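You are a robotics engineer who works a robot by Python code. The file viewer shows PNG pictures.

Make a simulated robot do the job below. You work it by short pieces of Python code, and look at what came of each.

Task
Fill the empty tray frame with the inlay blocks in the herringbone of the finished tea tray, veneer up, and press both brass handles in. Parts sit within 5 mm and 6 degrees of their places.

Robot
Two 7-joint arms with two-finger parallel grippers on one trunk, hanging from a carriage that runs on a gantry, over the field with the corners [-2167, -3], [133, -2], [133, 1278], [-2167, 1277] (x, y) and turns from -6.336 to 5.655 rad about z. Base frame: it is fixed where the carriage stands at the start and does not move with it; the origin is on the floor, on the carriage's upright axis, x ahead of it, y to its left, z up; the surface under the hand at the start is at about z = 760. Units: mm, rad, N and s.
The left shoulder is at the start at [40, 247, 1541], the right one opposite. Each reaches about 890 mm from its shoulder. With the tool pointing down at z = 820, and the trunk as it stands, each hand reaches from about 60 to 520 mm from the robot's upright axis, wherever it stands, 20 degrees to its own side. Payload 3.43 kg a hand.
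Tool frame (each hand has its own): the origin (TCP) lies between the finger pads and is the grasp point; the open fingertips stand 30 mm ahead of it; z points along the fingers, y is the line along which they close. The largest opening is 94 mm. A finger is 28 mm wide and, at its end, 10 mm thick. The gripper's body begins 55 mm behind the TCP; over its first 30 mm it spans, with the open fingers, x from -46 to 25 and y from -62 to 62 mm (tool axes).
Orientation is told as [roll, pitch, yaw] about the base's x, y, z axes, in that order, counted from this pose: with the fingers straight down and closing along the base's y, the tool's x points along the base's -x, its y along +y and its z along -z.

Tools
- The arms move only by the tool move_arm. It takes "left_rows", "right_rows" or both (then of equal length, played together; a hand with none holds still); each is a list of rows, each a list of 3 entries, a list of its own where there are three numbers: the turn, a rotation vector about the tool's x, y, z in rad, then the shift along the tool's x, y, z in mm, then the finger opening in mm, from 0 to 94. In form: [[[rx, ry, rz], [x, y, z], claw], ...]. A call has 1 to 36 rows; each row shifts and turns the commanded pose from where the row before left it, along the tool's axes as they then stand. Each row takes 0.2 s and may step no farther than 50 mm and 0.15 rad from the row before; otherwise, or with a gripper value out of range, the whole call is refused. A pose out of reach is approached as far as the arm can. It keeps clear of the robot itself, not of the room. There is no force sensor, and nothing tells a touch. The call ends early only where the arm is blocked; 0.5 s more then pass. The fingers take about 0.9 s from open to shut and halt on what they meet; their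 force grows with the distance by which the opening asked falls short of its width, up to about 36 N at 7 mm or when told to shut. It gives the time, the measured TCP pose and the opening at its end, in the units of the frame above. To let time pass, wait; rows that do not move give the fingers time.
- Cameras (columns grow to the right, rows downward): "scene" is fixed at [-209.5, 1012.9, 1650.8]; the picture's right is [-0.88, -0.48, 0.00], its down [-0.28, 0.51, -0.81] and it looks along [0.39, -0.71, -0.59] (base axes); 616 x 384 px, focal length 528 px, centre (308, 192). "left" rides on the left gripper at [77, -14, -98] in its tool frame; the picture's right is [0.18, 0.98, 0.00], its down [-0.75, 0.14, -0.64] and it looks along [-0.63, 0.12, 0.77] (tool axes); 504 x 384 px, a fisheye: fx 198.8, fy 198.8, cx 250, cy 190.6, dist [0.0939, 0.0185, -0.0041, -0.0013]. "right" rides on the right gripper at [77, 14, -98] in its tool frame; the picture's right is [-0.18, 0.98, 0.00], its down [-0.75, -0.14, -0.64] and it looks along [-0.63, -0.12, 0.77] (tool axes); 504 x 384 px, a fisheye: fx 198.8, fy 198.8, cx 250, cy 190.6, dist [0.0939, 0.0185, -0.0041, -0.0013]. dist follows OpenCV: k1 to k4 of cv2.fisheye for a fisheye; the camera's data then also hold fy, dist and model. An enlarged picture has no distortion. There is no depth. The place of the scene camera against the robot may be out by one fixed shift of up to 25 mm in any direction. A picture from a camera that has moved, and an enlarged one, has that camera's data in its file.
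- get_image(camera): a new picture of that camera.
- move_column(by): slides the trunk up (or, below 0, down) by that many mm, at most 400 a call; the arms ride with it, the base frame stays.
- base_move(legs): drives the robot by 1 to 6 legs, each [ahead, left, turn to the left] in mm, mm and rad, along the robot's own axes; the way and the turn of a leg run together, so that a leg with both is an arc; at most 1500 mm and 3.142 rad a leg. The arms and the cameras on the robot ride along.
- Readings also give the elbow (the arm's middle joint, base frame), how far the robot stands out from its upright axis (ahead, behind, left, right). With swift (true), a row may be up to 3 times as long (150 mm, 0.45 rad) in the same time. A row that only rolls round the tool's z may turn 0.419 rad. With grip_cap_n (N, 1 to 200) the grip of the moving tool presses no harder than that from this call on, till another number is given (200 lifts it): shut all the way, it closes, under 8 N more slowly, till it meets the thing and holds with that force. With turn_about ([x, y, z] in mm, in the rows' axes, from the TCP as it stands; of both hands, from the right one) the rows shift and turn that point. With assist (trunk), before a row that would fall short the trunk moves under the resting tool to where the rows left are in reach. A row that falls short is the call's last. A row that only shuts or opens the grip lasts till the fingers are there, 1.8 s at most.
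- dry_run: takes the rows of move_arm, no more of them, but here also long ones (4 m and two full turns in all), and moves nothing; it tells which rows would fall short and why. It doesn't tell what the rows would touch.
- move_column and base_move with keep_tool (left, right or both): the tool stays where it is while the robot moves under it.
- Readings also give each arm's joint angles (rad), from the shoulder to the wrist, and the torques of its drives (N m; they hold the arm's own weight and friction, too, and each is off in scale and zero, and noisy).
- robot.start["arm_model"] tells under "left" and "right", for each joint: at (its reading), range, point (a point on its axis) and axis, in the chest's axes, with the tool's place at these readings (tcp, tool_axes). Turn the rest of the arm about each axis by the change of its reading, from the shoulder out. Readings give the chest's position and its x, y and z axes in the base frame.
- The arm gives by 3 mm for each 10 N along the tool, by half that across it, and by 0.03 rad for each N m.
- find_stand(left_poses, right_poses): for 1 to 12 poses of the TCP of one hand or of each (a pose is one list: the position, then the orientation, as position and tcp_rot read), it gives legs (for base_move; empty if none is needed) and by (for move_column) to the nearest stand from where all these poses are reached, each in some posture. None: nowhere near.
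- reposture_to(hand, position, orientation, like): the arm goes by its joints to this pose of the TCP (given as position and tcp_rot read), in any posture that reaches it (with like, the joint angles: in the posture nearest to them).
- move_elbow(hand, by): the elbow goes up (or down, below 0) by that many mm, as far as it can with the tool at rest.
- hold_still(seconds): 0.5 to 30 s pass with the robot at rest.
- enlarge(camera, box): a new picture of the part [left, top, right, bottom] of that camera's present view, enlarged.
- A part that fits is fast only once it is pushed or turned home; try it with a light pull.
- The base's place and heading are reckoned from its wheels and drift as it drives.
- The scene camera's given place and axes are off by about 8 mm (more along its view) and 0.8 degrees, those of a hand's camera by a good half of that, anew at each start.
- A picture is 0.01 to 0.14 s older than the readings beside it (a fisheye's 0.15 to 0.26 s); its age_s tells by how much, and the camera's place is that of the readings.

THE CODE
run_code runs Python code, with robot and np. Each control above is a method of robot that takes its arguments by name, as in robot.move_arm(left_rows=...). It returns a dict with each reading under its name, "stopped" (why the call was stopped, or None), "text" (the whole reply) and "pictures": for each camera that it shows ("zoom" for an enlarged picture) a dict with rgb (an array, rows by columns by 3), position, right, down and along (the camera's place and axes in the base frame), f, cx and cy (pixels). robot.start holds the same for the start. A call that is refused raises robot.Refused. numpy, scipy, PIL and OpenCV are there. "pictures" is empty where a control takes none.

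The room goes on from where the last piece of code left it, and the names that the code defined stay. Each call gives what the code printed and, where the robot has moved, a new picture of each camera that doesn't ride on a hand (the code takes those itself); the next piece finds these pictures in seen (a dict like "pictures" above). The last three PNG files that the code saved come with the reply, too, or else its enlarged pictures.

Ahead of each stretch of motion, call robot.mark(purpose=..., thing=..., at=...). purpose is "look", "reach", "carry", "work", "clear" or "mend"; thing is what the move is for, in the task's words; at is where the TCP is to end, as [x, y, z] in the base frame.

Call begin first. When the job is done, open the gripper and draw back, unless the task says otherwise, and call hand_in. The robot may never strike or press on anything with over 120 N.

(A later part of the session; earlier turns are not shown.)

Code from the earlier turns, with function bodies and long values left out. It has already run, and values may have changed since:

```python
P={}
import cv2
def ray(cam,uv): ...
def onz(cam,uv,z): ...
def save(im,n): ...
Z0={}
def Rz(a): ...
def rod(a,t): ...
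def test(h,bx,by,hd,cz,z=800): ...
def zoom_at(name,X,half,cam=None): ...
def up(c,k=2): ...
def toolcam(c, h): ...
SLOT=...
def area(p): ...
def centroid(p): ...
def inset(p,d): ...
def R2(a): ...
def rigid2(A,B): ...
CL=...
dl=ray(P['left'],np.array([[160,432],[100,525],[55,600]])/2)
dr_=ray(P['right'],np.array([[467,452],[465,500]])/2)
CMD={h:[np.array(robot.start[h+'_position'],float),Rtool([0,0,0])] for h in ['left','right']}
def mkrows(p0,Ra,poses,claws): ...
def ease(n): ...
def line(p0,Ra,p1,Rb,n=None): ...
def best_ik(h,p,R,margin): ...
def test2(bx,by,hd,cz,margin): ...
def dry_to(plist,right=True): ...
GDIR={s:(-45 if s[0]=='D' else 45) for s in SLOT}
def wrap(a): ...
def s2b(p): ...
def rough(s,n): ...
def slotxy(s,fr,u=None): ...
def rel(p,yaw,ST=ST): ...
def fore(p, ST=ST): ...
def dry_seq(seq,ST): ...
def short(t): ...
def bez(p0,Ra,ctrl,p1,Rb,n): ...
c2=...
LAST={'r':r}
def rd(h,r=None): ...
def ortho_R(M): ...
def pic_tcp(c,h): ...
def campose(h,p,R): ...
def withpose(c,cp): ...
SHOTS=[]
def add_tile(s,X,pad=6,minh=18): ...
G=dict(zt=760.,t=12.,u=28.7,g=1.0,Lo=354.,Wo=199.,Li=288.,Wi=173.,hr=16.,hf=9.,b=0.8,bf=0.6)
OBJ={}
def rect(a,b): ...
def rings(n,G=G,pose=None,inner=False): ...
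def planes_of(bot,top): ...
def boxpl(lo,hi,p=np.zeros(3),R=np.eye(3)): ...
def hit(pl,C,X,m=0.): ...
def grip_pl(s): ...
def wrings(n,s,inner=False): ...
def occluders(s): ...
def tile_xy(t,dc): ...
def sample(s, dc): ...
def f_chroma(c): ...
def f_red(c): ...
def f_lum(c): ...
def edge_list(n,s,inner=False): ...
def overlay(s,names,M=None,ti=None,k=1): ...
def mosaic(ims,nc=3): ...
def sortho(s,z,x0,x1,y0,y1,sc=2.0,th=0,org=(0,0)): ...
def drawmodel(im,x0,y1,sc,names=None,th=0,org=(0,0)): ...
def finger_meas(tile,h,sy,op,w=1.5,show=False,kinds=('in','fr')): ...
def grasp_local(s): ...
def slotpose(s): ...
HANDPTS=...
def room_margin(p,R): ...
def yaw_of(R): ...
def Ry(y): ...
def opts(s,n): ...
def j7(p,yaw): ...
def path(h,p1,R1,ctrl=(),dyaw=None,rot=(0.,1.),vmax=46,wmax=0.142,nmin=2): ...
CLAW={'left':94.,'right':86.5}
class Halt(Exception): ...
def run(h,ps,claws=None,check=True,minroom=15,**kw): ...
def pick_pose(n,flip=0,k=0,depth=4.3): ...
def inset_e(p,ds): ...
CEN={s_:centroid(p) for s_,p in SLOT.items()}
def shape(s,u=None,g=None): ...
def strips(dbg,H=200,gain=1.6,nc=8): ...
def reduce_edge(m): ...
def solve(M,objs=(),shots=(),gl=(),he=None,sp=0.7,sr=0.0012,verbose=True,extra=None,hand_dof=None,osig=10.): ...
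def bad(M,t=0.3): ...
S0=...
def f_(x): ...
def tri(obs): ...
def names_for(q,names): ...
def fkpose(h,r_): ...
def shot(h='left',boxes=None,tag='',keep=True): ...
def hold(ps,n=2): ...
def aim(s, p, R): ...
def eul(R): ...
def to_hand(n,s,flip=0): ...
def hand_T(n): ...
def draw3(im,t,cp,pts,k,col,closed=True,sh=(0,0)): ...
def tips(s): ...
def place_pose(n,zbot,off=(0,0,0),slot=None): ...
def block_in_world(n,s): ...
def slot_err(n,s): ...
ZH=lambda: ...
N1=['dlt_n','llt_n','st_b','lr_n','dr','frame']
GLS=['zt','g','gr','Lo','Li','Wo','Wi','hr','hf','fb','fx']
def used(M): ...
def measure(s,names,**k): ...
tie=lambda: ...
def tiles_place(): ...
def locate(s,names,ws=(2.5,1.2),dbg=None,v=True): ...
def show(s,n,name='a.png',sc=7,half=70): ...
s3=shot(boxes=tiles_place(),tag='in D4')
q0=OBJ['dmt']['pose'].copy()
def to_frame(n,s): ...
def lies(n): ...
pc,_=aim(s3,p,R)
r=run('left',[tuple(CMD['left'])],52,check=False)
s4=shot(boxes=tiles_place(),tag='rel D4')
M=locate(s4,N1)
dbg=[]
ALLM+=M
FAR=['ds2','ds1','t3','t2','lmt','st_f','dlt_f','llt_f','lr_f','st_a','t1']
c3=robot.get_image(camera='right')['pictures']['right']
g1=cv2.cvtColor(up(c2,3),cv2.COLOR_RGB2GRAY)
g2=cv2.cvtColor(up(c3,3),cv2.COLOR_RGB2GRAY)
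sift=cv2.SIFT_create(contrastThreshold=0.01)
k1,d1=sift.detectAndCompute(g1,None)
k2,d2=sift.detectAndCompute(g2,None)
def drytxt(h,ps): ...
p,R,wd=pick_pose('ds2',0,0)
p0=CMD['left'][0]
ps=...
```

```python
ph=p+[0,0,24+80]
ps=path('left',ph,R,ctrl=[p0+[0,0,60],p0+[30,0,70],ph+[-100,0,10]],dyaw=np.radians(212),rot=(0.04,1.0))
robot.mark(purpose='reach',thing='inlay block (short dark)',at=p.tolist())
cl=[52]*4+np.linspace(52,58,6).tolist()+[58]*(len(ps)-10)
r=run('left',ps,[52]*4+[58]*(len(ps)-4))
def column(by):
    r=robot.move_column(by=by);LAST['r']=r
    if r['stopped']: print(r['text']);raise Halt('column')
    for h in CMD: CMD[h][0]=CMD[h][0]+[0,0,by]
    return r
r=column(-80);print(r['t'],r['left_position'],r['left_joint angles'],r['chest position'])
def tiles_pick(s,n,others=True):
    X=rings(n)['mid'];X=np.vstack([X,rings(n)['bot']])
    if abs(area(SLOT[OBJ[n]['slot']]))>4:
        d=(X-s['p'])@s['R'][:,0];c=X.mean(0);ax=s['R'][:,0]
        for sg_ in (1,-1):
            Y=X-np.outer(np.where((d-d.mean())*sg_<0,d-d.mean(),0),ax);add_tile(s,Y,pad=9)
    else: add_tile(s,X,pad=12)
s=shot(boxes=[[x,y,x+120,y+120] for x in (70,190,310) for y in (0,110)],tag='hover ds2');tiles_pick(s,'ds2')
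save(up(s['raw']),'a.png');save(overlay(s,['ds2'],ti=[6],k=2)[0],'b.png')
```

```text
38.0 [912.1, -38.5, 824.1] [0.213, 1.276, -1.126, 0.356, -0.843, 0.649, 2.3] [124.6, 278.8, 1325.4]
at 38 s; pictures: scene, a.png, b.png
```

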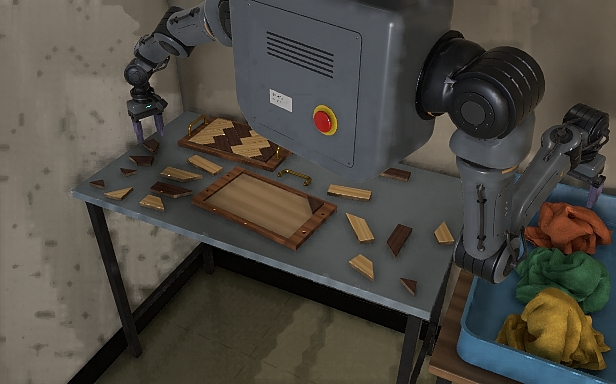

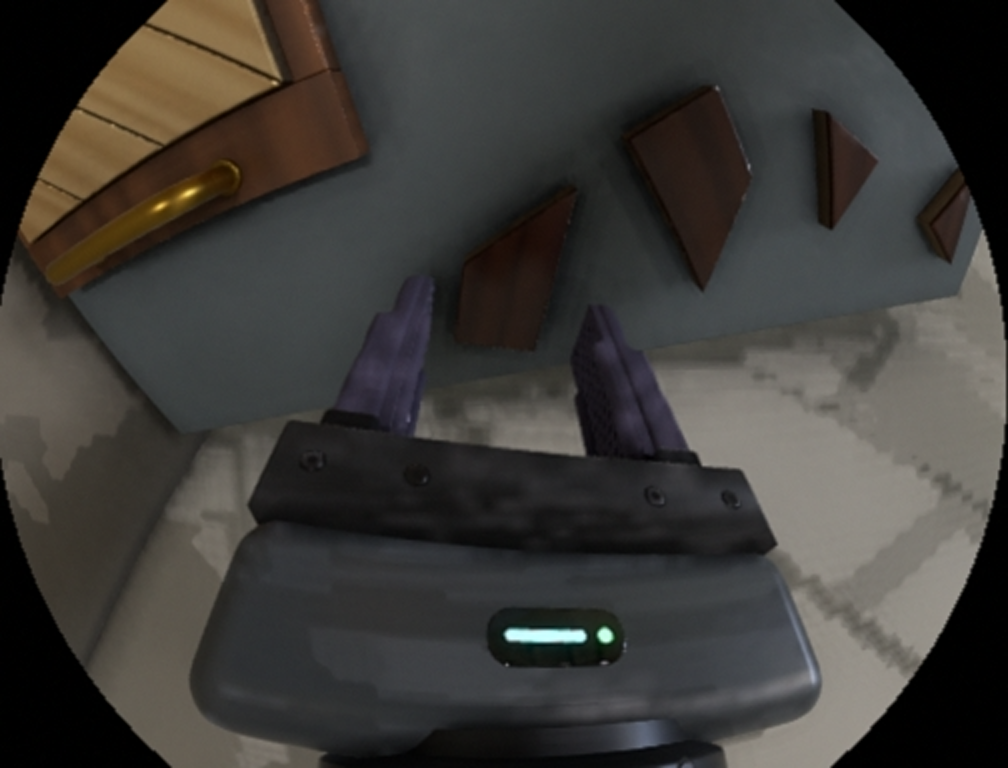

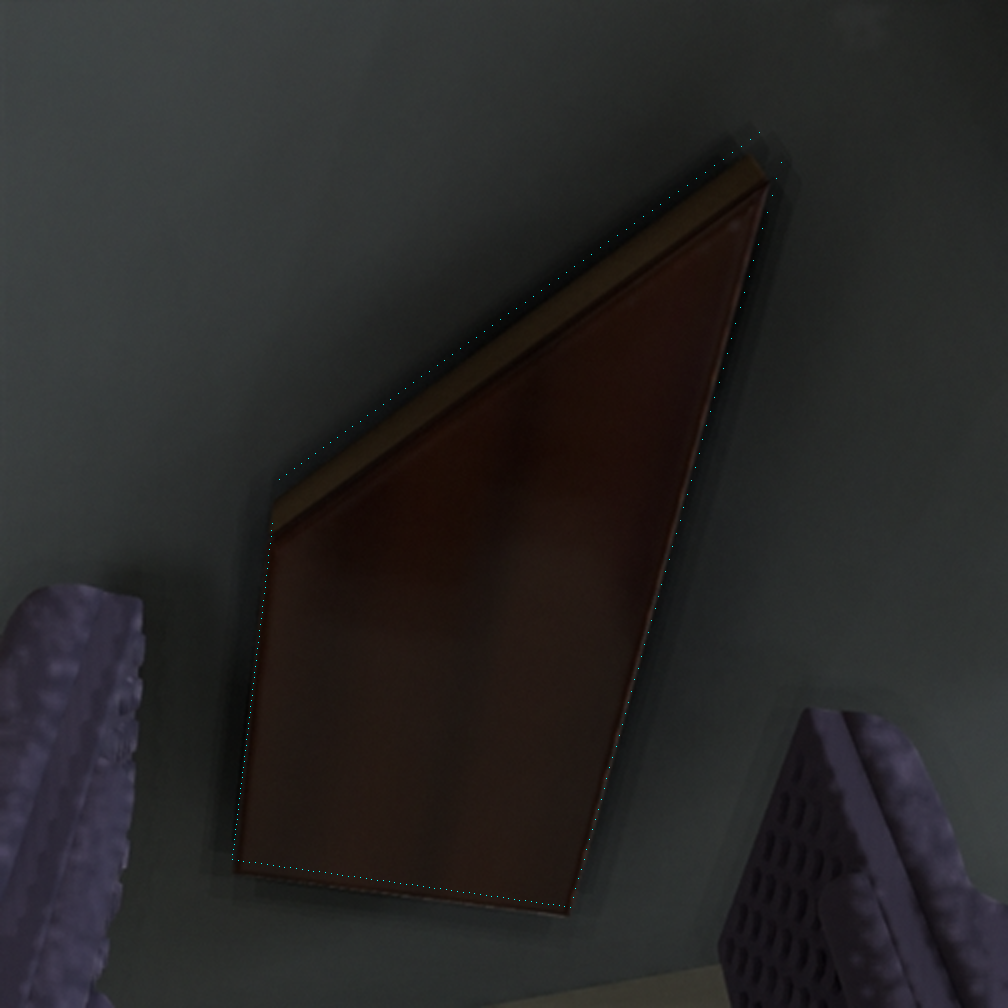

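```python
def visible(s,names):
    return [n for n in names if n in OBJ and OBJ[n].get('on','table')!='hand' and np.linalg.norm(OBJ[n]['pose'][:2]-s['p'][:2])<(420 if n=='frame' else 270)]
def table_names(): return [n for n in OBJ if OBJ[n].get('on')=='table']
KNOWN={'dlt_n','llt_n','st_b','lr_n','dr','frame'}
def fit_pick(s,n,ws=(4,2,1.2),v=True):
    names=visible(s,table_names()+['frame'])
    for w in ws:
        M=measure(s,names,w=w);seen_={m['n'] for m in M}
        SD=solve(M,[q for q in names if q in seen_ and (q==n or q not in KNOWN)],[s],verbose=v and w==ws[-1],osig=3)
    s['sd']=np.array([SD[('s',0,j)] for j in range(6)]);s['M']=M
    for q in seen_:
        if len({m['i'] for m in M if m['n']==q and 'e' in m})>=3 and q!=n: KNOWN.add(q)
    return M
M=fit_pick(s,'ds2');print(bad(M),s['p'].round(2),s['p0'].round(2),s['cmd'][0].round(2),eul(s['R']),s['sd'].round(2),OBJ['ds2']['pose'])
def descend(s,n,flip,k,depth=4.3):
    p,R,wd=pick_pose(n,flip,k,depth);pc,Rc=aim(s,p,R)
    ps=hold(path('left',pc,Rc,ctrl=[pc+[0,0,12]],vmax=11),2);run('left',ps)
    s2=shot(boxes=[[x,y,x+120,y+120] for x in (70,310) for y in (0,110)],tag='at '+n);tiles_pick(s2,n);M=fit_pick(s2,n,(2.5,1.2))
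    p,R,wd=pick_pose(n,flip,k,depth)
    print('at',n,'tool err',(s2['R'].T@(s2['p']-p)).round(2),'depth',round(G['zt']+G['t']+30-s2['p'][2],2),'+-',s2['sd'][2].round(2),'rot',eul(s2['R'])-eul(R),'prior dz',round(s2['p0'][2]-s2['p'][2],2),bad(M))
    return s2
s2=descend(s,'ds2',0,0)
save(overlay(s2,['ds2'],s2['M'],ti=[4],k=2)[0],'b.png')
```

```text
edges 16 of 16 median |e| 0.091 max 0.29
[] [912.25 -39.64 823.32] [912.25 -39.65 823.03] [913.83 -40.35 821.45] [  0.26  -0.08 -20.01] [0.62 0.62 0.23 0.   0.   0.  ] [ 9.10875088e+02 -3.68404850e+01  4.48190319e-01]
edges 14 of 14 median |e| 0.114 max 0.71
at ds2 tool err [ 1.99 -1.9   1.03] depth 5.31 +- 0.19 rot [-0.3   0.22  0.06] prior dz -0.5 [('at ds2', 'ds2', False, 1, 'mid', [0.71, 0.35]), ('at ds2', 'ds1', False, 1, 'mid', [-0.24, -0.6]), ('at ds2', 'ds1', False, 3, 'bot', [0.09, -0.31]), ('at ds2', 't3', False, 1, 'mid', [0.06, -0.35]), ('at ds2', 't3', False, 2, 'bot', [-0.42, -0.66])]
at 39 s; pictures: scene, b.png
```

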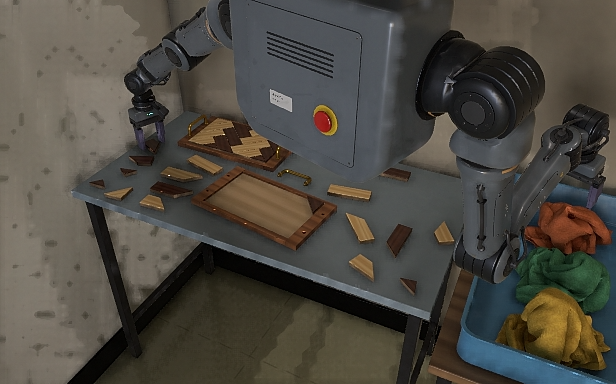

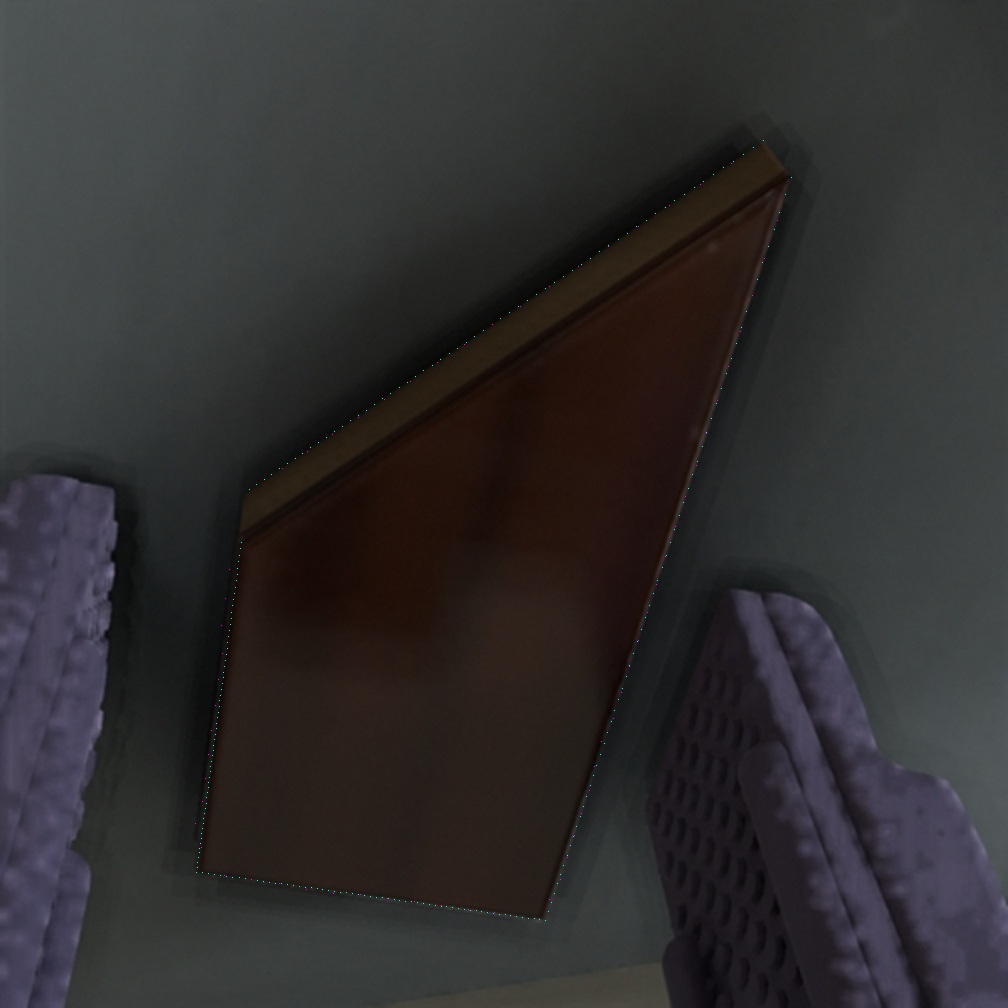

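```python
def grip(s2,n,flip,k,depth=4.3,cap=12):
    p,R,wd=pick_pose(n,flip,k,depth);e=s2['R'].T@(s2['p']-p)
    if np.abs(e[:2]).max()>6 or abs(e[2])>3: raise Halt('block not where expected %s'%e)
    if abs(e[2])>0.6 or abs(e[1])>1.5 or abs(e[0])>3:
        pc,_=aim(s2,p,R);ps=path('left',pc,CMD['left'][1],nmin=1,vmax=6);ps=ps+[ps[-1]];cl=[CLAW['left']]*(len(ps)-1)+[0]
    else: ps=[tuple(CMD['left'])];cl=[0]
    r=run('left',ps,cl,check=False,grip_cap_n=cap)
    sg=shot(boxes=[[x,y,x+120,y+120] for x in (70,310) for y in (0,110)],tag='grip '+n);tiles_pick(sg,n);M=fit_pick(sg,n,(3,1.2))
    print('grip',n,'width',r['left_gripper_width'],'of',round(wd,2),'depth',round(G['zt']+G['t']+30-sg['p'][2],2),'edges',[(m['i'],m['e'].round(2).tolist()) for m in M if m['n']==n and 'e' in m])
    if abs(r['left_gripper_width']-wd)>2.5: raise Halt('bad grip')
    im=overlay(sg,[n],M,ti=list(range(4,len(sg['tiles']))),k=1.5 if len(sg['tiles'])>5 else 2)
    save(np.clip(np.hstack(im)*1.5,0,255).astype(np.uint8),'g.png')
    if flip: OBJ[n]['pose'][2]+=flip
    to_hand(n,sg);gl,_=grasp_local(OBJ[n]['slot']);t,Rh=hand_T(n)
    print(' in hand: grasp point at',(t+Rh@np.r_[gl,0]).round(2),'yaw',np.degrees(wrap(2*(OBJ[n]['pose'][2]+np.radians(GDIR[OBJ[n]['slot']])))/2).round(2))
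    KNOWN.discard(n);return sg
sg=grip(s2,'ds2',0,0)
```

```text
edges 13 of 13 median |e| 0.109 max 0.63
grip ds2 width 38.3 of 38.83 depth 3.89 edges [(0, [-0.06, -0.09]), (2, [-0.02, -0.07]), (3, [-0.03, -0.01])]
 in hand: grasp point at [ 1.27  0.38 26.11] yaw 0.38
at 41 s; pictures: scene, g.png
```

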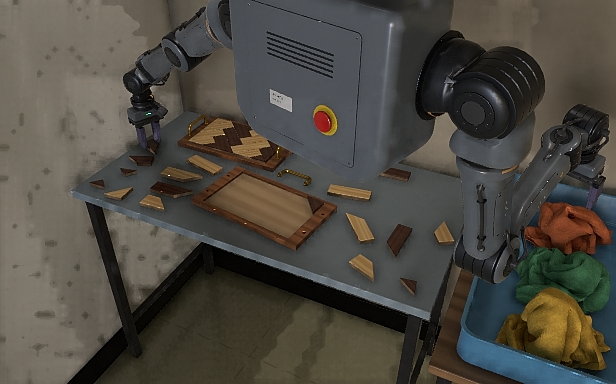

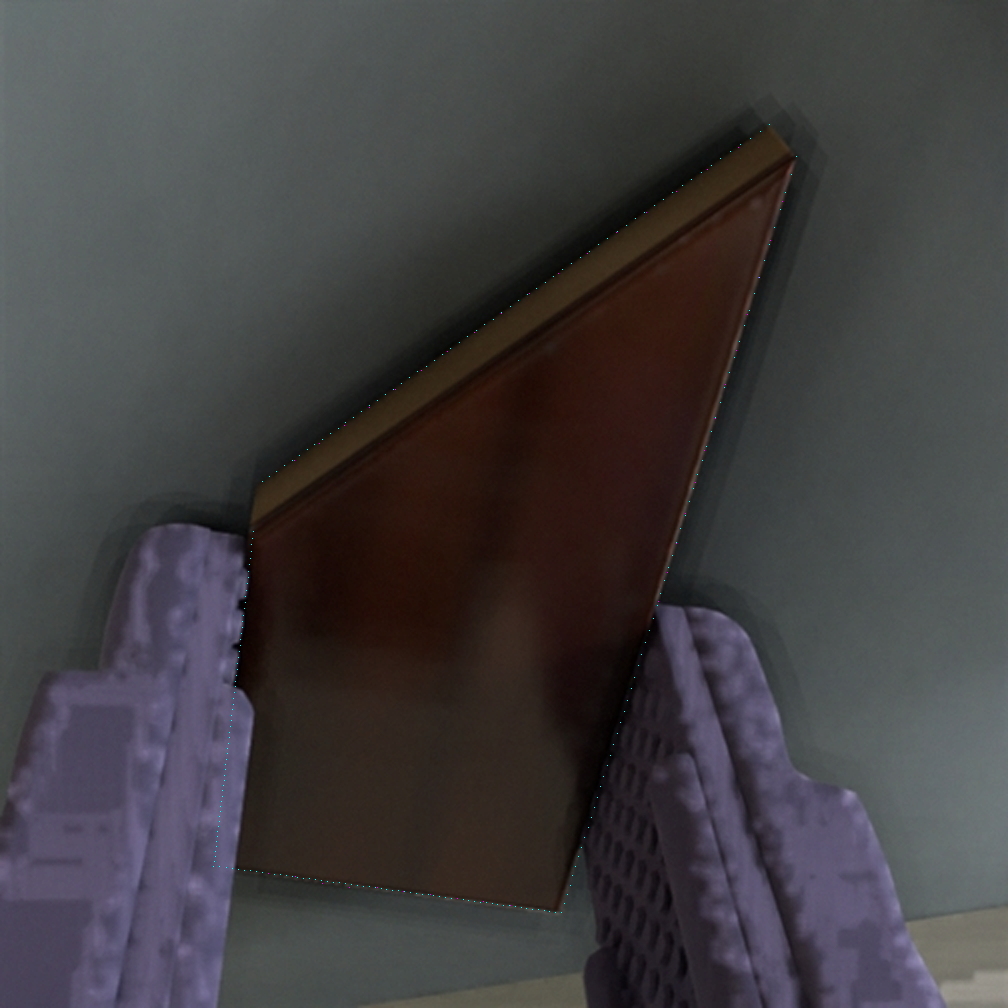

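```python
def poly_local(n,pose=None):
    f=OBJ['frame']['pose'];o=OBJ[n]['pose'] if pose is None else pose
    return (shape(OBJ[n]['slot'])@R2(o[2]).T+o[:2]-f[:2])@R2(f[2])
def sep(A,B):
    best=-1e9
    for P_,Q_ in ((A,B),(B,A)):
        e=np.roll(P_,-1,0)-P_;nn=np.c_[e[:,1],-e[:,0]]/np.linalg.norm(e,axis=1,keepdims=True)
        best=max(best,((Q_@nn.T).min(0)-(P_*nn).sum(1)).max())
    return best
def placed(): return [n for n in OBJ if OBJ[n].get('on')=='frame']
def slot_poly(s_,off=(0,0,0)): return shape(s_)@R2(off[2]).T+(CEN[s_]-[5,3])*G['u']+off[:2]
def gaps(A,skip=None):
    g={'W':A[:,0].min()+G['Li']/2,'E':G['Li']/2-A[:,0].max(),'S':A[:,1].min()+G['Wi']/2,'N':G['Wi']/2-A[:,1].max()}
    for q in placed():
        if q!=skip: g[OBJ[q]['slot']]=sep(A,poly_local(q))
    return {k:round(float(v),2) for k,v in g.items() if v<6}
def best_off(s_,base=(0,0),want=2.3,rmax=7):
    best=None
    for rr in np.arange(0,rmax+.01,0.25):
        for a in np.arange(0,360,7.5) if rr else [0]:
            o=np.array([base[0]+rr*np.cos(np.radians(a)),base[1]+rr*np.sin(np.radians(a)),0]);g=gaps(slot_poly(s_,o));c=min(g.values()) if g else 9
            if best is None or c>best[0]+0.01: best=(c,o)
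        if best[0]>=want: break
    return best[1],best[0]
def finger_z(n,off):
    # lowest height of the block's underside at which the fingertips clear what is laid
    p,R=place_pose(n,G['zt']+G['hf'],off);f=OBJ['frame']['pose'];depth=30-hand_T(n)[0][2];w=grasp_local(OBJ[n]['slot'])[1]/2;over=False
    for sy in (-1,1):
        q=np.array([[x,sy*y,30] for x,y in((-16,w),(16,w),(16,w+17),(-16,w+17))])@R.T+p;q=(q[:,:2]-f[:2])@R2(f[2])
        if area(q)<0:q=q[::-1]
        over|=any(sep(q,poly_local(m))<2 for m in placed())
    return G['zt']+G['hf']+(depth+0.9 if over else max(0.7,depth-(G['t']+G['hf']-G['hr'])+0.9))
def ref_names(s): return visible(s,['frame']+[n for n in table_names() if n in KNOWN])
def look(n,tag,inhand=False):
    s=shot(boxes=tiles_place(),tag=tag+' '+OBJ[n]['slot']);M=locate(s,ref_names(s),ws=(3,1.2),v=False);s['M']=M
    if max(s['sd'][:2])>0.25: print('weak fix',s['sd'].round(2))
    e,a=slot_err(n,s);X,Rw=block_in_world(n,s);A=poly_local(n,np.r_[X[:2],np.arctan2(Rw[1,0],Rw[0,0])]);s['gaps']=gaps(A)
    print(tag,'err',e,'rot',a,'gaps',s['gaps'],'| edges',len(M),'sd',s['sd'][:3].round(2),'vs readings',(s['p']-s['p0']).round(1),'vs cmd',(s['p']-s['cmd'][0]).round(1),bad(M,0.45))
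    return s
def carry(n,dyaw,off,lift=45,bias=(0,0,0),via=None):
    p,R=place_pose(n,G['zt']+G['hf']+G['t']+3.0,off);pf,_=place_pose(n,G['zt']+G['hf']);p=p+bias
    robot.mark(purpose='carry',thing='inlay block',at=pf.tolist());p0=CMD['left'][0]
    ctrl=via or [p0+[0,0,lift],p0+[0,0,lift+5],p+[0,0,35],p+[0,0,30]]
    ps=hold(path('left',p,R,ctrl=ctrl,dyaw=np.radians(dyaw),rot=(0.06,0.9)),3)
    zmin=min(q[2] for q,_ in ps[3:])
    r=run('left',ps);print('carried',len(ps),'rows; width',r['left_gripper_width'],r['left_joint angles'])
    if r['left_gripper_width']<20: raise Halt('lost')
    return look(n,'hover')
robot.mark(purpose='carry',thing='inlay block (short dark)',at=place_pose('ds2',G['zt']+G['hf'])[0].tolist())
off,c=best_off('D3');print(off,c,gaps(slot_poly('D3')))
r=column(80);print(r['left_gripper_width'])
p,R=place_pose('ds2',G['zt']+G['hf']+G['t']+3.0,off);p0=CMD['left'][0]
s=carry('ds2',-32,off,via=[p0+[-200,0,0],p+[0,0,50],p+[0,0,35]]);show(s,'ds2')
```

```text
[1.94855716 1.125      0.        ] 2.31 {'W': 0.36, 'D4': 0.18}
38.3
carried 19 rows; width 38.3 [0.03, 0.967, -1.031, 2.012, -0.857, -0.939, 2.944]
hover err [1.000e-02 2.040e+00 1.422e+01] rot [-0.07 -0.05  0.05] gaps {'W': 0.33, 'D4': 1.62} | edges 10 sd [0.09 0.09 0.09] vs readings [-1.  -0.8 -0.4] vs cmd [-1.9  1.1 -0.8] [('hover D3', 'frame', False, 0, 'mid', [-0.12, -0.59])]
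at 47 s; pictures: scene, a.png
```

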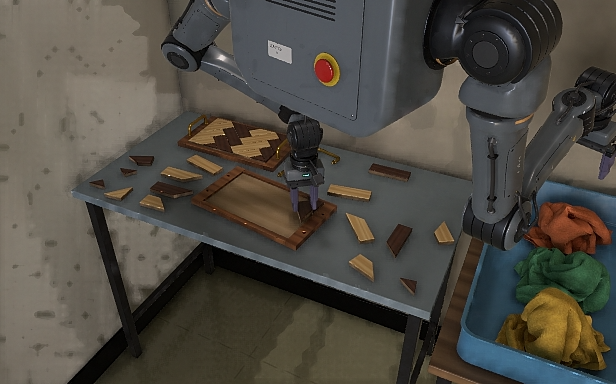

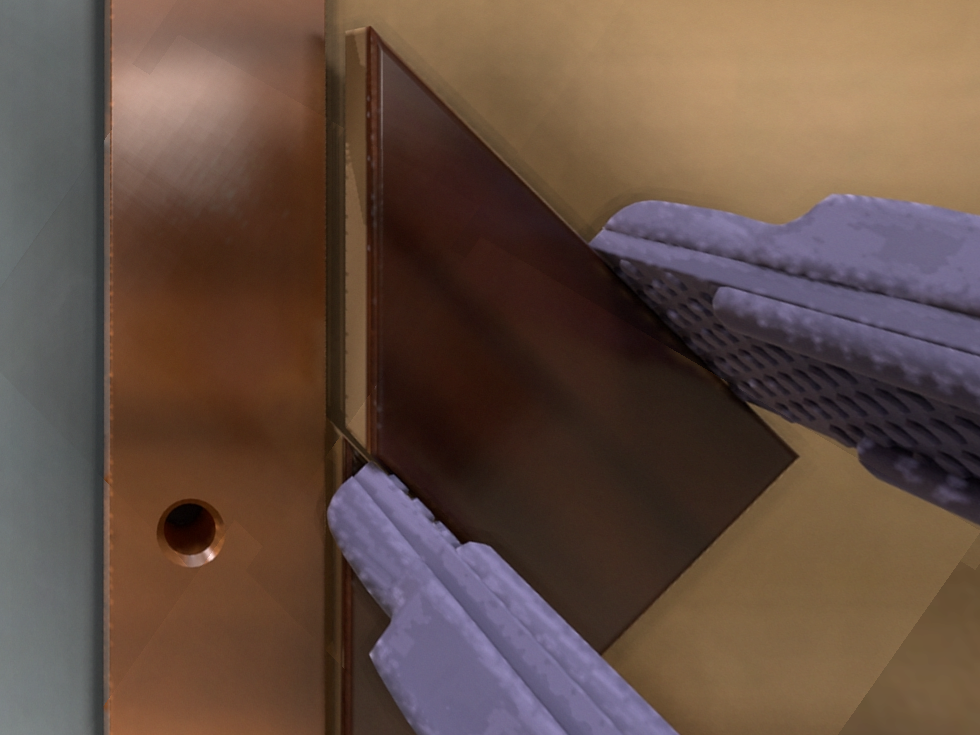

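```python
def rebias(d,shots=()):
    CMD['left'][0]=CMD['left'][0]+d
    for q in shots: q['cmd'][0]=q['cmd'][0]+d
rebias(np.array([-1.8,0.6,0]),[s])
def bundle(M=(),gl=None,he='left'):
    global ALLM
    ALLM=[m for m in ALLM+list(M) if OBJ[m['n']].get('on','table')=='table']
    names=sorted({m['n'] for m in ALLM});f0=OBJ['frame']['pose'].copy()
    solve(ALLM,names,used(ALLM),gl or GLS,he,extra=tie)
    f1=OBJ['frame']['pose']
    for n in placed():
        o=OBJ[n]['pose'];o[:2]=R2(f1[2]-f0[2])@(o[:2]-f0[:2])+f1[:2];o[2]+=f1[2]-f0[2]
    print('frame',f1.round(4),bad(ALLM,0.45))
bundle(s['M']);print(slot_err('ds2',s))
def move_block(s,n,z,off,vmax=4,nh=2,turn=True):
    p,R=place_pose(n,z,off);dy=wrap(yaw_of(R)-yaw_of(s['R'])) if turn else 0
    if abs(dy)<0.004: dy=0
    Rn=Rz(dy)@s['R'];t,Rh=hand_T(n);X=p+R@t;pn=X-Rn@t
    pc=s['cmd'][0]+(pn-s['p']);Rc=Rz(dy)@s['cmd'][1];p0=CMD['left'][0];d=pc-p0
    ctrl=[np.r_[pc[:2],p0[2]-0.5],np.r_[pc[:2],p0[2]-1.5]] if d[2]<-4 else []
    ps=hold(path('left',pc,Rc,ctrl=ctrl,vmax=vmax,nmin=2 if np.linalg.norm(d)>1.2 else 1),nh);return run('left',ps,check=False)
z=finger_z('ds2',(0,0,0));print(z-G['zt']-G['hf'])
move_block(s,'ds2',z+0.3,off);s1=look('ds2','down');show(s1,'ds2')
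```

```text
edges 97 of 97 median |e| 0.053 max 0.45
{'zt': (759.93, 0.62), 'g': (1.14, 0.06), 'gr': (0.35, 0.09), 'Lo': (347.41, 0.36), 'Li': (283.18, 0.3), 'Wo': (198.09, 0.3), 'Wi': (170.08, 0.29), 'hr': (16.49, 0.15), 'hf': (9.71, 0.18), 'fb': (0.55, 0.18), 'fx': (14.05, 0.25)}
HE [ 1.94 -3.36 -5.08] [-0.23  0.3   0.46] sd [0.2881 0.1474 0.5454 0.0006 0.0009 0.0011]
frame [ 4.315703e+02  5.560220e+01 -9.020000e-02] []
(array([-0.08,  1.92, 14.26]), array([-0.06, -0.03,  0.11]))
4.784931830081282
down err [1.35 0.47 5.73] rot [-0.04 -0.03  0.1 ] gaps {'W': 1.78, 'D4': 1.42} | edges 10 sd [0.07 0.09 0.08] vs readings [-0.1  0.2  0.4] vs cmd [-0.4  0.2 -0. ] []
at 48 s; pictures: scene, a.png
```

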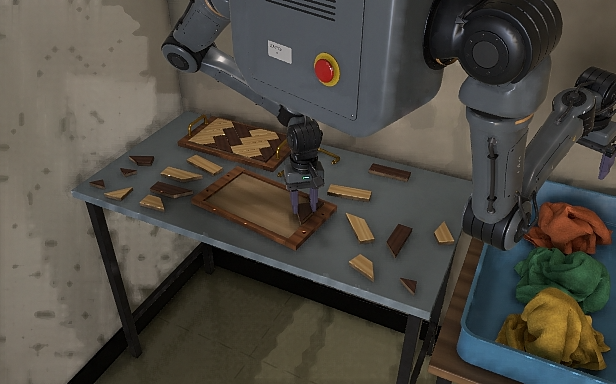

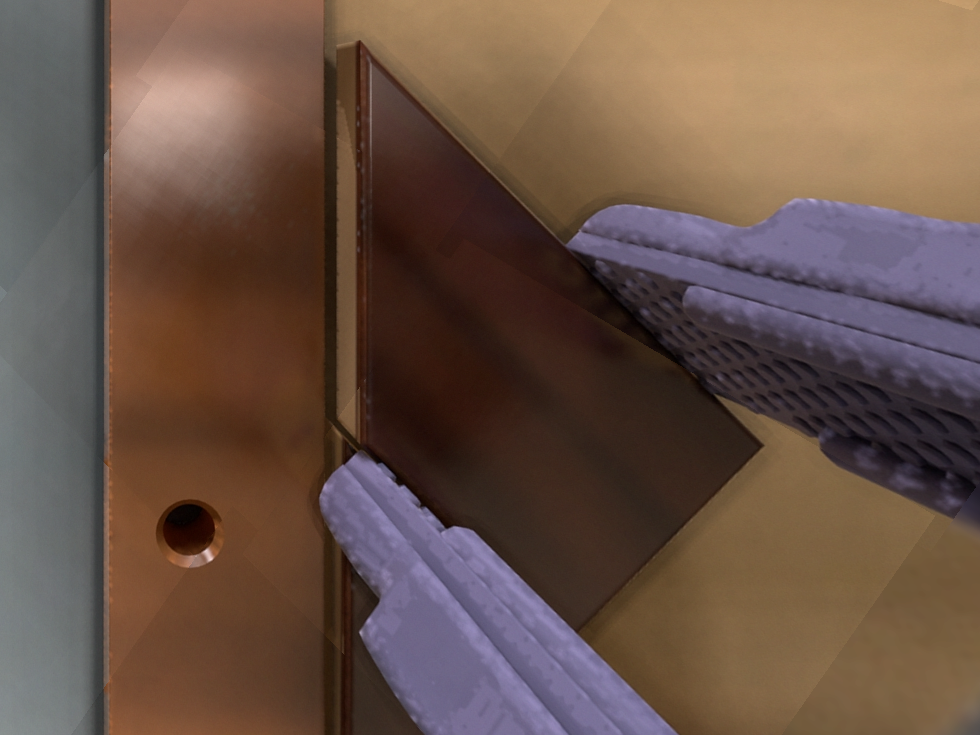

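```python
def release(s,n,op=None):
    wd=grasp_local(OBJ[n]['slot'])[1];robot.mark(purpose='clear',thing='inlay block',at=(CMD['left'][0]+[0,0,25]).tolist())
    r=run('left',hold([tuple(CMD['left'])],0),op or round(wd+13),check=False)
    to_frame(n,s);pred=lies(n);s4=shot(boxes=tiles_place(),tag='rel '+OBJ[n]['slot']);s4['M']=locate(s4,ref_names(s4),ws=(3,1.2),v=False)
    print('released; predicted',pred,'hand moved',(s4['p']-s['p']).round(2));return s4
def topview(s,n,name='a.png',sc=9,hx=75,hy=55,lines=True,c=None):
    f=OBJ['frame']['pose'];c=(CEN[OBJ[n]['slot']]-[5,3])*G['u'] if c is None else c;bx=(c[0]-hx,c[0]+hx,c[1]-hy,c[1]+hy)
    im=np.clip(255*(sortho(s,G['zt']+G['hf']+G['t']-0.6,*bx,sc,f[2],f[:2])/255*1.3)**0.8,0,255).astype(np.uint8)
    if lines:
        for q in placed():
            A=poly_local(q)
            for a,b in zip(A,np.roll(A,-1,0)):
                for X in np.linspace(a,b,int(np.linalg.norm(b-a)/1.5)):
                    u,v=int(round((X[0]-bx[0])*sc)),int(round((bx[3]-X[1])*sc))
                    if 0<=u<im.shape[1] and 0<=v<im.shape[0]: im[v,u]=(0,255,255)
    save(im,name)
move_block(s1,'ds2',z,(-0.05,-0.45,0));s2=look('ds2','home')
e,_=slot_err('ds2',s2)
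if np.abs(e[:2]-[-0.05,-0.45]).max()<0.6 and s2['gaps']['W']>0.05:
    s4=release(s2,'ds2');topview(s4,'ds2')
```

```text
home err [ 0.57 -0.07  4.83] rot [-0.06 -0.05  0.09] gaps {'W': 1.02, 'D4': 0.5} | edges 10 sd [0.08 0.09 0.08] vs readings [ 0.3 -0.1 -0.1] vs cmd [0.2 0.6 0. ] []
at 49 s; pictures: scene, 400_zoom.png, 401_zoom.png, 402_zoom.png
```

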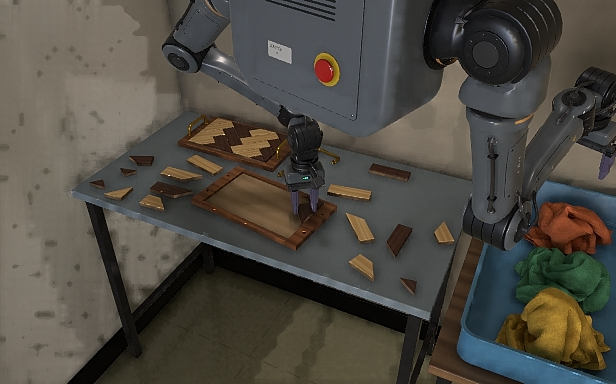

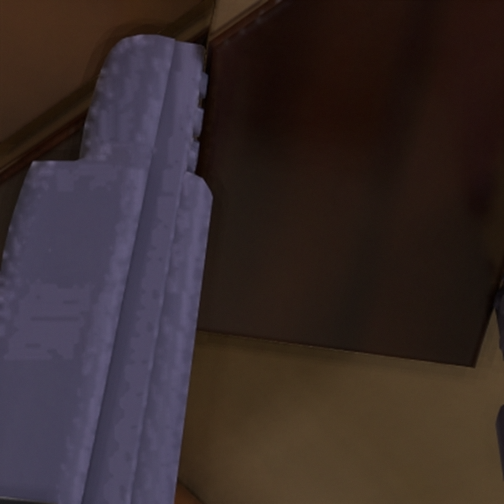

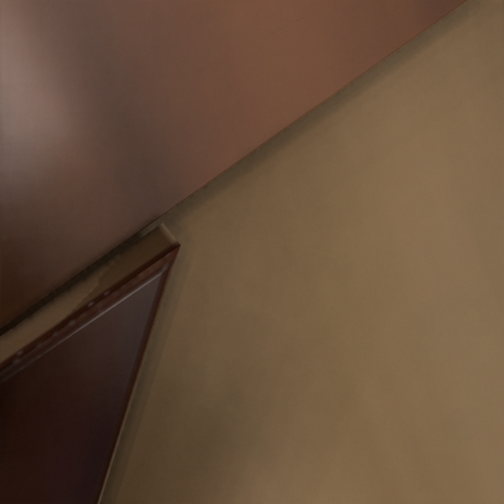

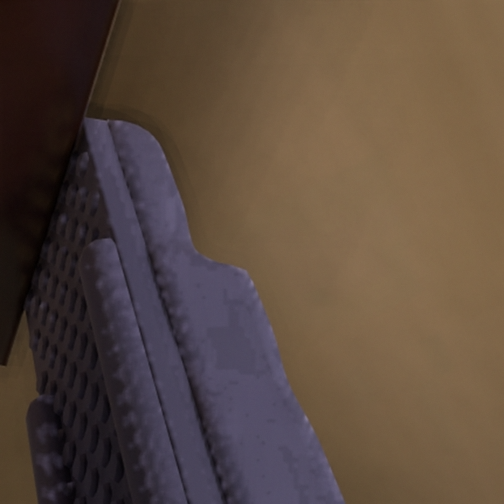

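```python
def release(s,n,off=None,op=None):
    wd=grasp_local(OBJ[n]['slot'])[1];ps=[];d=np.zeros(2)
    if off is not None:
        e,_=slot_err(n,s);d=R2(OBJ['frame']['pose'][2])@(np.array(off[:2])-e[:2])
        if np.linalg.norm(d)>0.35: ps=[(CMD['left'][0]+[d[0],d[1],0],CMD['left'][1])]*2
        else: d=np.zeros(2)
    if ps: run('left',ps,check=False)
    robot.mark(purpose='clear',thing='inlay block',at=(CMD['left'][0]+[0,0,25]).tolist())
    r=run('left',[tuple(CMD['left'])],op or round(wd+13),check=False)
    to_frame(n,s);OBJ[n]['pose'][:2]+=d;pred=lies(n);s4=shot(boxes=tiles_place(),tag='rel '+OBJ[n]['slot']);s4['M']=locate(s4,ref_names(s4),ws=(3,1.2),v=False)
    print('released; predicted',pred,'hand moved',(s4['p']-s['p']).round(2),'of',d.round(2));return s4
s4=release(s2,'ds2',(-0.05,-0.45));topview(s4,'ds2')
```

```text
released; predicted [-0.05 -0.45  0.09] hand moved [-0.87 -0.67 -0.05] of [-0.65 -0.32]
at 51 s; pictures: scene, a.png
```

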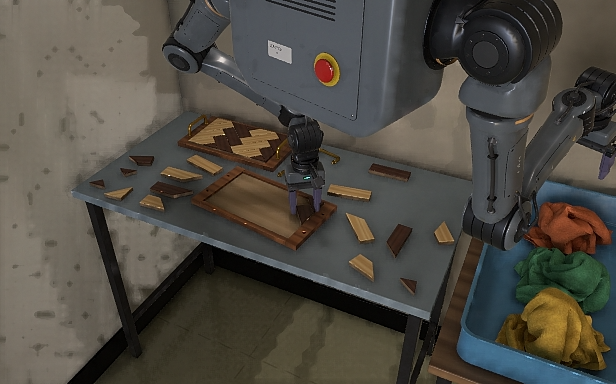

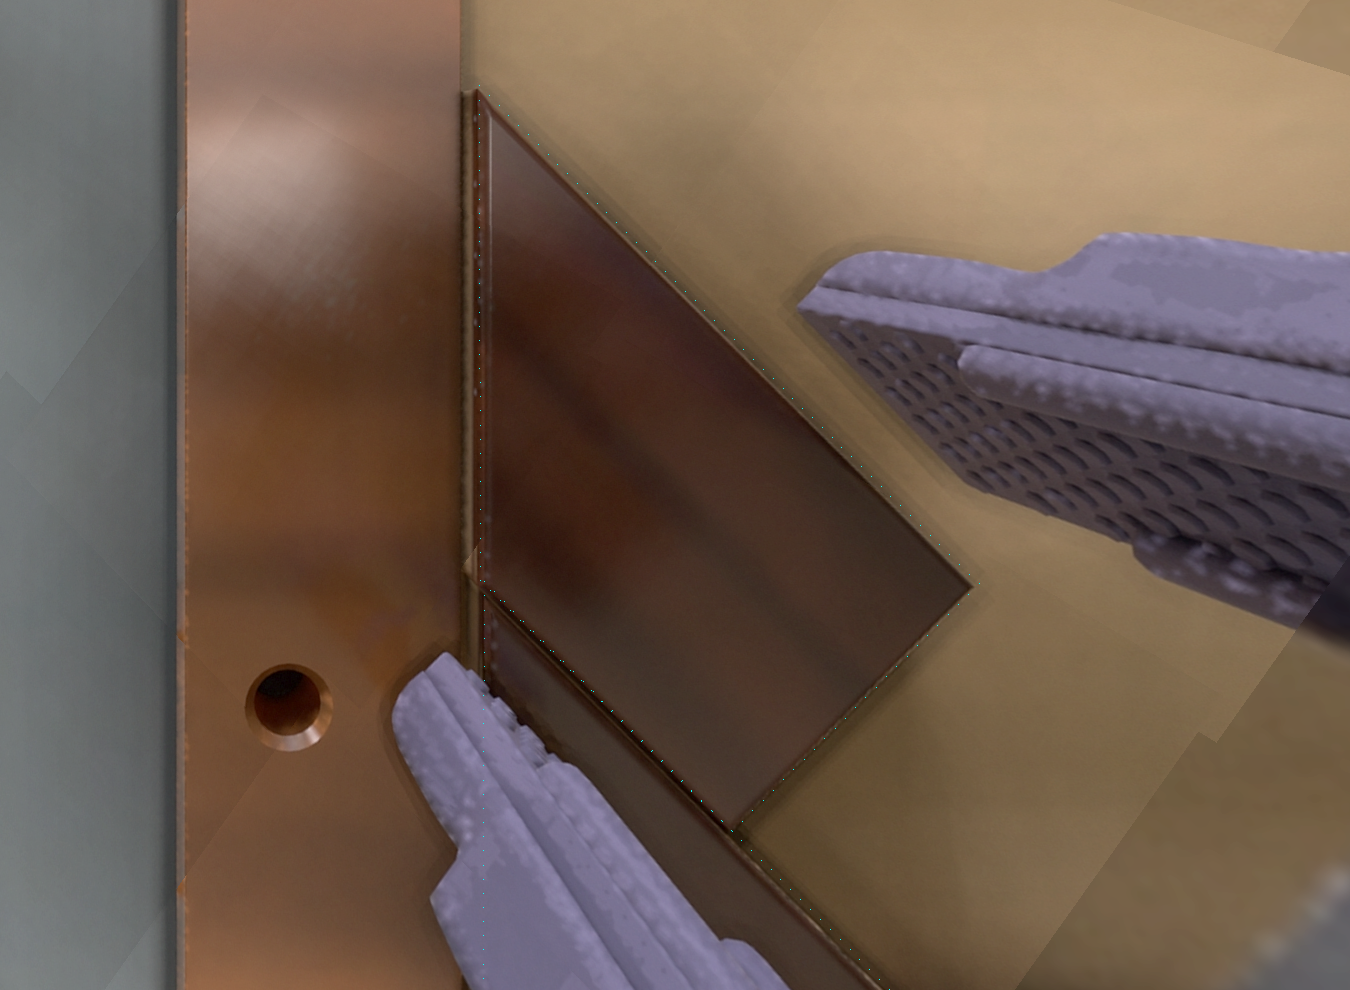

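```python
def refit(s,names=None,osig=0.6):
    names=names or [n for n in placed() if np.linalg.norm(OBJ[n]['pose'][:2]-s['p'][:2])<110];M=[]
    for w in (1.3,0.9):
        M=[m for m in measure(s,names,w=w) if m['lv']!='bot' or m['slope']>0.1]
        for m in M: reduce_edge(m)
        M=[m for m in M if m['two'] is not None]
        if M: solve(M,sorted({m['n'] for m in M}),osig=osig,verbose=False)
    print('lie',{OBJ[n]['slot']:(lies(n).tolist(),len([m for m in M if m['n']==n])) for n in names})
refit(s4)
def plan(n,dz=0,maxturn=300):
    s_=OBJ[n]['slot'];gl,_=grasp_local(s_);sp=slotpose(s_);p0,Ra=CMD['left'];y0=yaw_of(Ra);out=[]
    for flip in ([0,np.pi] if abs(area(SLOT[s_])-6)<1e-6 else [0]):
      for k in (0,np.pi):
        p,R,wd=pick_pose(n,flip,k);p=p+[0,0,dz];R1=Ry(sp[2]+np.radians(GDIR[s_])+k);p1=np.r_[sp[:2]+R2(sp[2])@gl,812.]
        if room_margin(p,R)<15: continue
        a=wrap(yaw_of(R)-y0);b=wrap(yaw_of(R1)-yaw_of(R))
        for da in (a,a-2*np.pi*np.sign(a)):
          for db in (b,b-2*np.pi*np.sign(b)):
            if max(abs(da),abs(db))<np.radians(maxturn): out.append((abs(da)+abs(db),flip,k,da,db,p,R,p1,R1))
    out.sort(key=lambda a:a[0]);res=[]
    for tot,flip,k,da,db,p,R,p1,R1 in out:
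        A=p0+[0,0,30];B=p+[0,0,40];C_=p1+[0,0,30]
        ps=[(A,Ra)]+[(A+(B-A)*t,Rz(da*t)@Ra) for t in np.arange(1,13)/12]+[(p,R),(p+[0,0,35],R)]+[(B+(C_-B)*t,Rz(db*t)@R) for t in np.arange(1,13)/12]+[(p1-[0,0,6],R1),(p1-[0,0,6],Rz(0.05)@R1),(p1-[0,0,6],Rz(-0.05)@R1)]
        t=drytxt('left',ps);ok='every row' in t
        print(' flip %d k %d pick yaw %d turn %d then %d:'%tuple(np.degrees([flip,k,yaw_of(R),da,db]).round()),'ok' if ok else t[t.find('(')+1:][:90])
        if ok:
            res.append(dict(n=n,flip=flip,k=k,da=np.degrees(da),db=np.degrees(db)))
            if len(res)>=2: break
    return res
o=plan('ds1')
```

```text
lie {'D4': ([0.31, 0.95, -0.14], 0), 'D3': ([-0.24, -0.95, -0.2], 2)}
 flip 0 k 180 pick yaw 26 turn 77 then 103: row 19: joint 5, 7 at its end (1 is at the shoulder); short by 24.0 mm and 0.07 rad; anoth
 flip 0 k 0 pick yaw -154 turn -103 then 103: ok
 flip 0 k 180 pick yaw 26 turn 77 then -257: ok
at 51 s; pictures: scene
```

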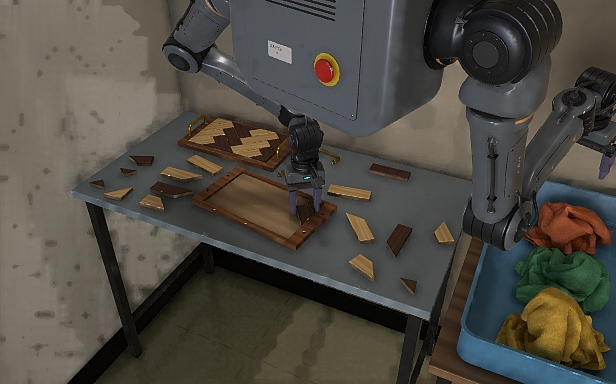

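```python
def setlie(n,x,y,a=0):
    sp=slotpose(OBJ[n]['slot']);OBJ[n]['pose']=np.r_[sp[:2]+R2(sp[2])@[x,y],sp[2]+np.radians(a)]
setlie('dmt',-0.1,0.3)
q=[a for a in SHOTS if a['tag']=='hover ds2'][0];c=withpose(q['raw'],campose('left',q['p'],q['R']))
d=ray(c,np.array([(200,445),(150,520),(90,650)])/2);print(np.degrees(np.arctan2(d[:,1],d[:,0])))
for cam,dd in ((P['right'],dr_[1]),(P['left'],dl[1])):
    t=np.linalg.solve(np.c_[d[1,:2],-dd[:2]],(cam['position']-c['position'])[:2]);print(c['position'][:2]+t[0]*d[1,:2])
print('table edge',onz(c,np.array([(180,432),(700,335),(957,295)])/2,760).round())
```

```text
[-57.88608661 -58.44344673 -57.84482247]
[1002.20228237 -306.73693087]
[ 971.44438403 -256.65562808]
table edge [[ 975. -290.  760.]
 [ 956.   58.  760.]
 [ 950.  251.  760.]]
at 51 s; pictures: none, as the robot has not moved
```

```python
def room_margin(p,R):
    X=HANDPTS@R.T+p
    return min((X[:,1]-(-340+0.045*(X[:,0]-400))).min(),((1001-0.045*(X[:,1]+310))-X[:,0]).min())
NAME={'D':'dark','L':'light'}
def thing(n):
    s_=OBJ[n]['slot'];a=area(SLOT[s_]);return 'inlay block (%s %s)'%(NAME[s_[0]],{1:'small triangle',2:'corner triangle',3:'short trapezoid',5:'long trapezoid',6:'rectangle'}[int(round(a))])
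def reach(o,lift=45,via=None):
    n=o['n'];p,R,wd=pick_pose(n,o['flip'],o['k']);ph=p+[0,0,22];p0=CMD['left'][0]
    robot.mark(purpose='reach',thing=thing(n),at=p.tolist())
    ps=hold(path('left',ph,R,ctrl=via or [p0+[0,0,lift],p0+[0,0,lift+10],ph+[0,0,35],ph+[0,0,30]],dyaw=np.radians(o['da']),rot=(0.05,0.92)),2)
    cl=[CLAW['left']]*3+[round(wd+19)]*(len(ps)-3)
    r=run('left',ps,cl);print('reached',len(ps),'rows',r['left_joint angles'],r['chest position'][2])
    s=shot(boxes=[[x,y,x+120,y+120] for x in (70,190,310) for y in (0,110)],tag='hover '+n);tiles_pick(s,n)
    o0=OBJ[n]['pose'].copy();M=fit_pick(s,n);ed=[m for m in M if m['n']==n and 'e' in m]
    print('found',(OBJ[n]['pose']-o0).round(2),'edges',[(m['i'],m['e'].round(2).tolist()) for m in ed],'vs cmd',(s['p']-s['cmd'][0]).round(1))
    if len(ed)<3 or max(np.abs(m['e']).max() for m in ed)>0.9:
        save(up(s['raw']),'a.png');save(np.hstack(overlay(s,[n],M,ti=list(range(6,len(s['tiles']))),k=1.5)),'b.png');raise Halt('block not found')
    return s
def pick(o,**k):
    s=reach(o,**k);s2=descend(s,o['n'],o['flip'],o['k'],depth=3.9);return grip(s2,o['n'],o['flip'],o['k'],depth=4.2)
o=plan('ds1');sg=pick(o[0]);cur=o[0]
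```

```text
flip 0 k 180 pick yaw 26 turn 77 then 103: row 19: joint 5, 7 at its end (1 is at the shoulder); short by 24.0 mm and 0.07 rad; anoth
 flip 0 k 180 pick yaw 26 turn 77 then -257: ok
 flip 0 k 180 pick yaw 26 turn -283 then 103: ok
reached 17 rows [-0.393, 0.963, 0.508, 0.407, -1.063, -0.243, 2.36] 1404.5
edges 20 of 20 median |e| 0.057 max 0.92
found [-0.17 -0.07  0.01] edges [(0, [0.03, -0.03]), (1, [0.08, 0.05]), (2, [0.02, -0.02]), (3, [0.17, 0.11])] vs cmd [0.3 0.4 2. ]
edges 18 of 18 median |e| 0.146 max 0.93
at ds1 tool err [1.82 0.32 1.34] depth 5.24 +- 0.19 rot [0.37 0.22 0.01] prior dz 0.1 [('at ds1', 'ds1', False, 3, 'mid', [0.53, 0.27]), ('at ds1', 'dlt_f', False, 0, 'bot', [-0.31, -0.57]), ('at ds1', 'st_f', False, 0, 'bot', [-0.25, -0.39]), ('at ds1', 'st_f', False, 3, 'top', [-0.5, -0.52]), ('at ds1', 'llt_f', False, 0, 'bot', [0.35, 0.33]), ('at ds1', 'lmt', False, 2, 'bot', [-0.93, -0.91])]
edges 17 of 18 median |e| 0.081 max 0.92
grip ds1 width 38.1 of 38.86 depth 3.74 edges [(0, [-0.01, 0.03]), (1, [0.03, -0.1]), (2, [-0.02, 0.06])]
 in hand: grasp point at [ 0.62  0.34 26.27] yaw 0.34
at 58 s; pictures: scene, g.png
```

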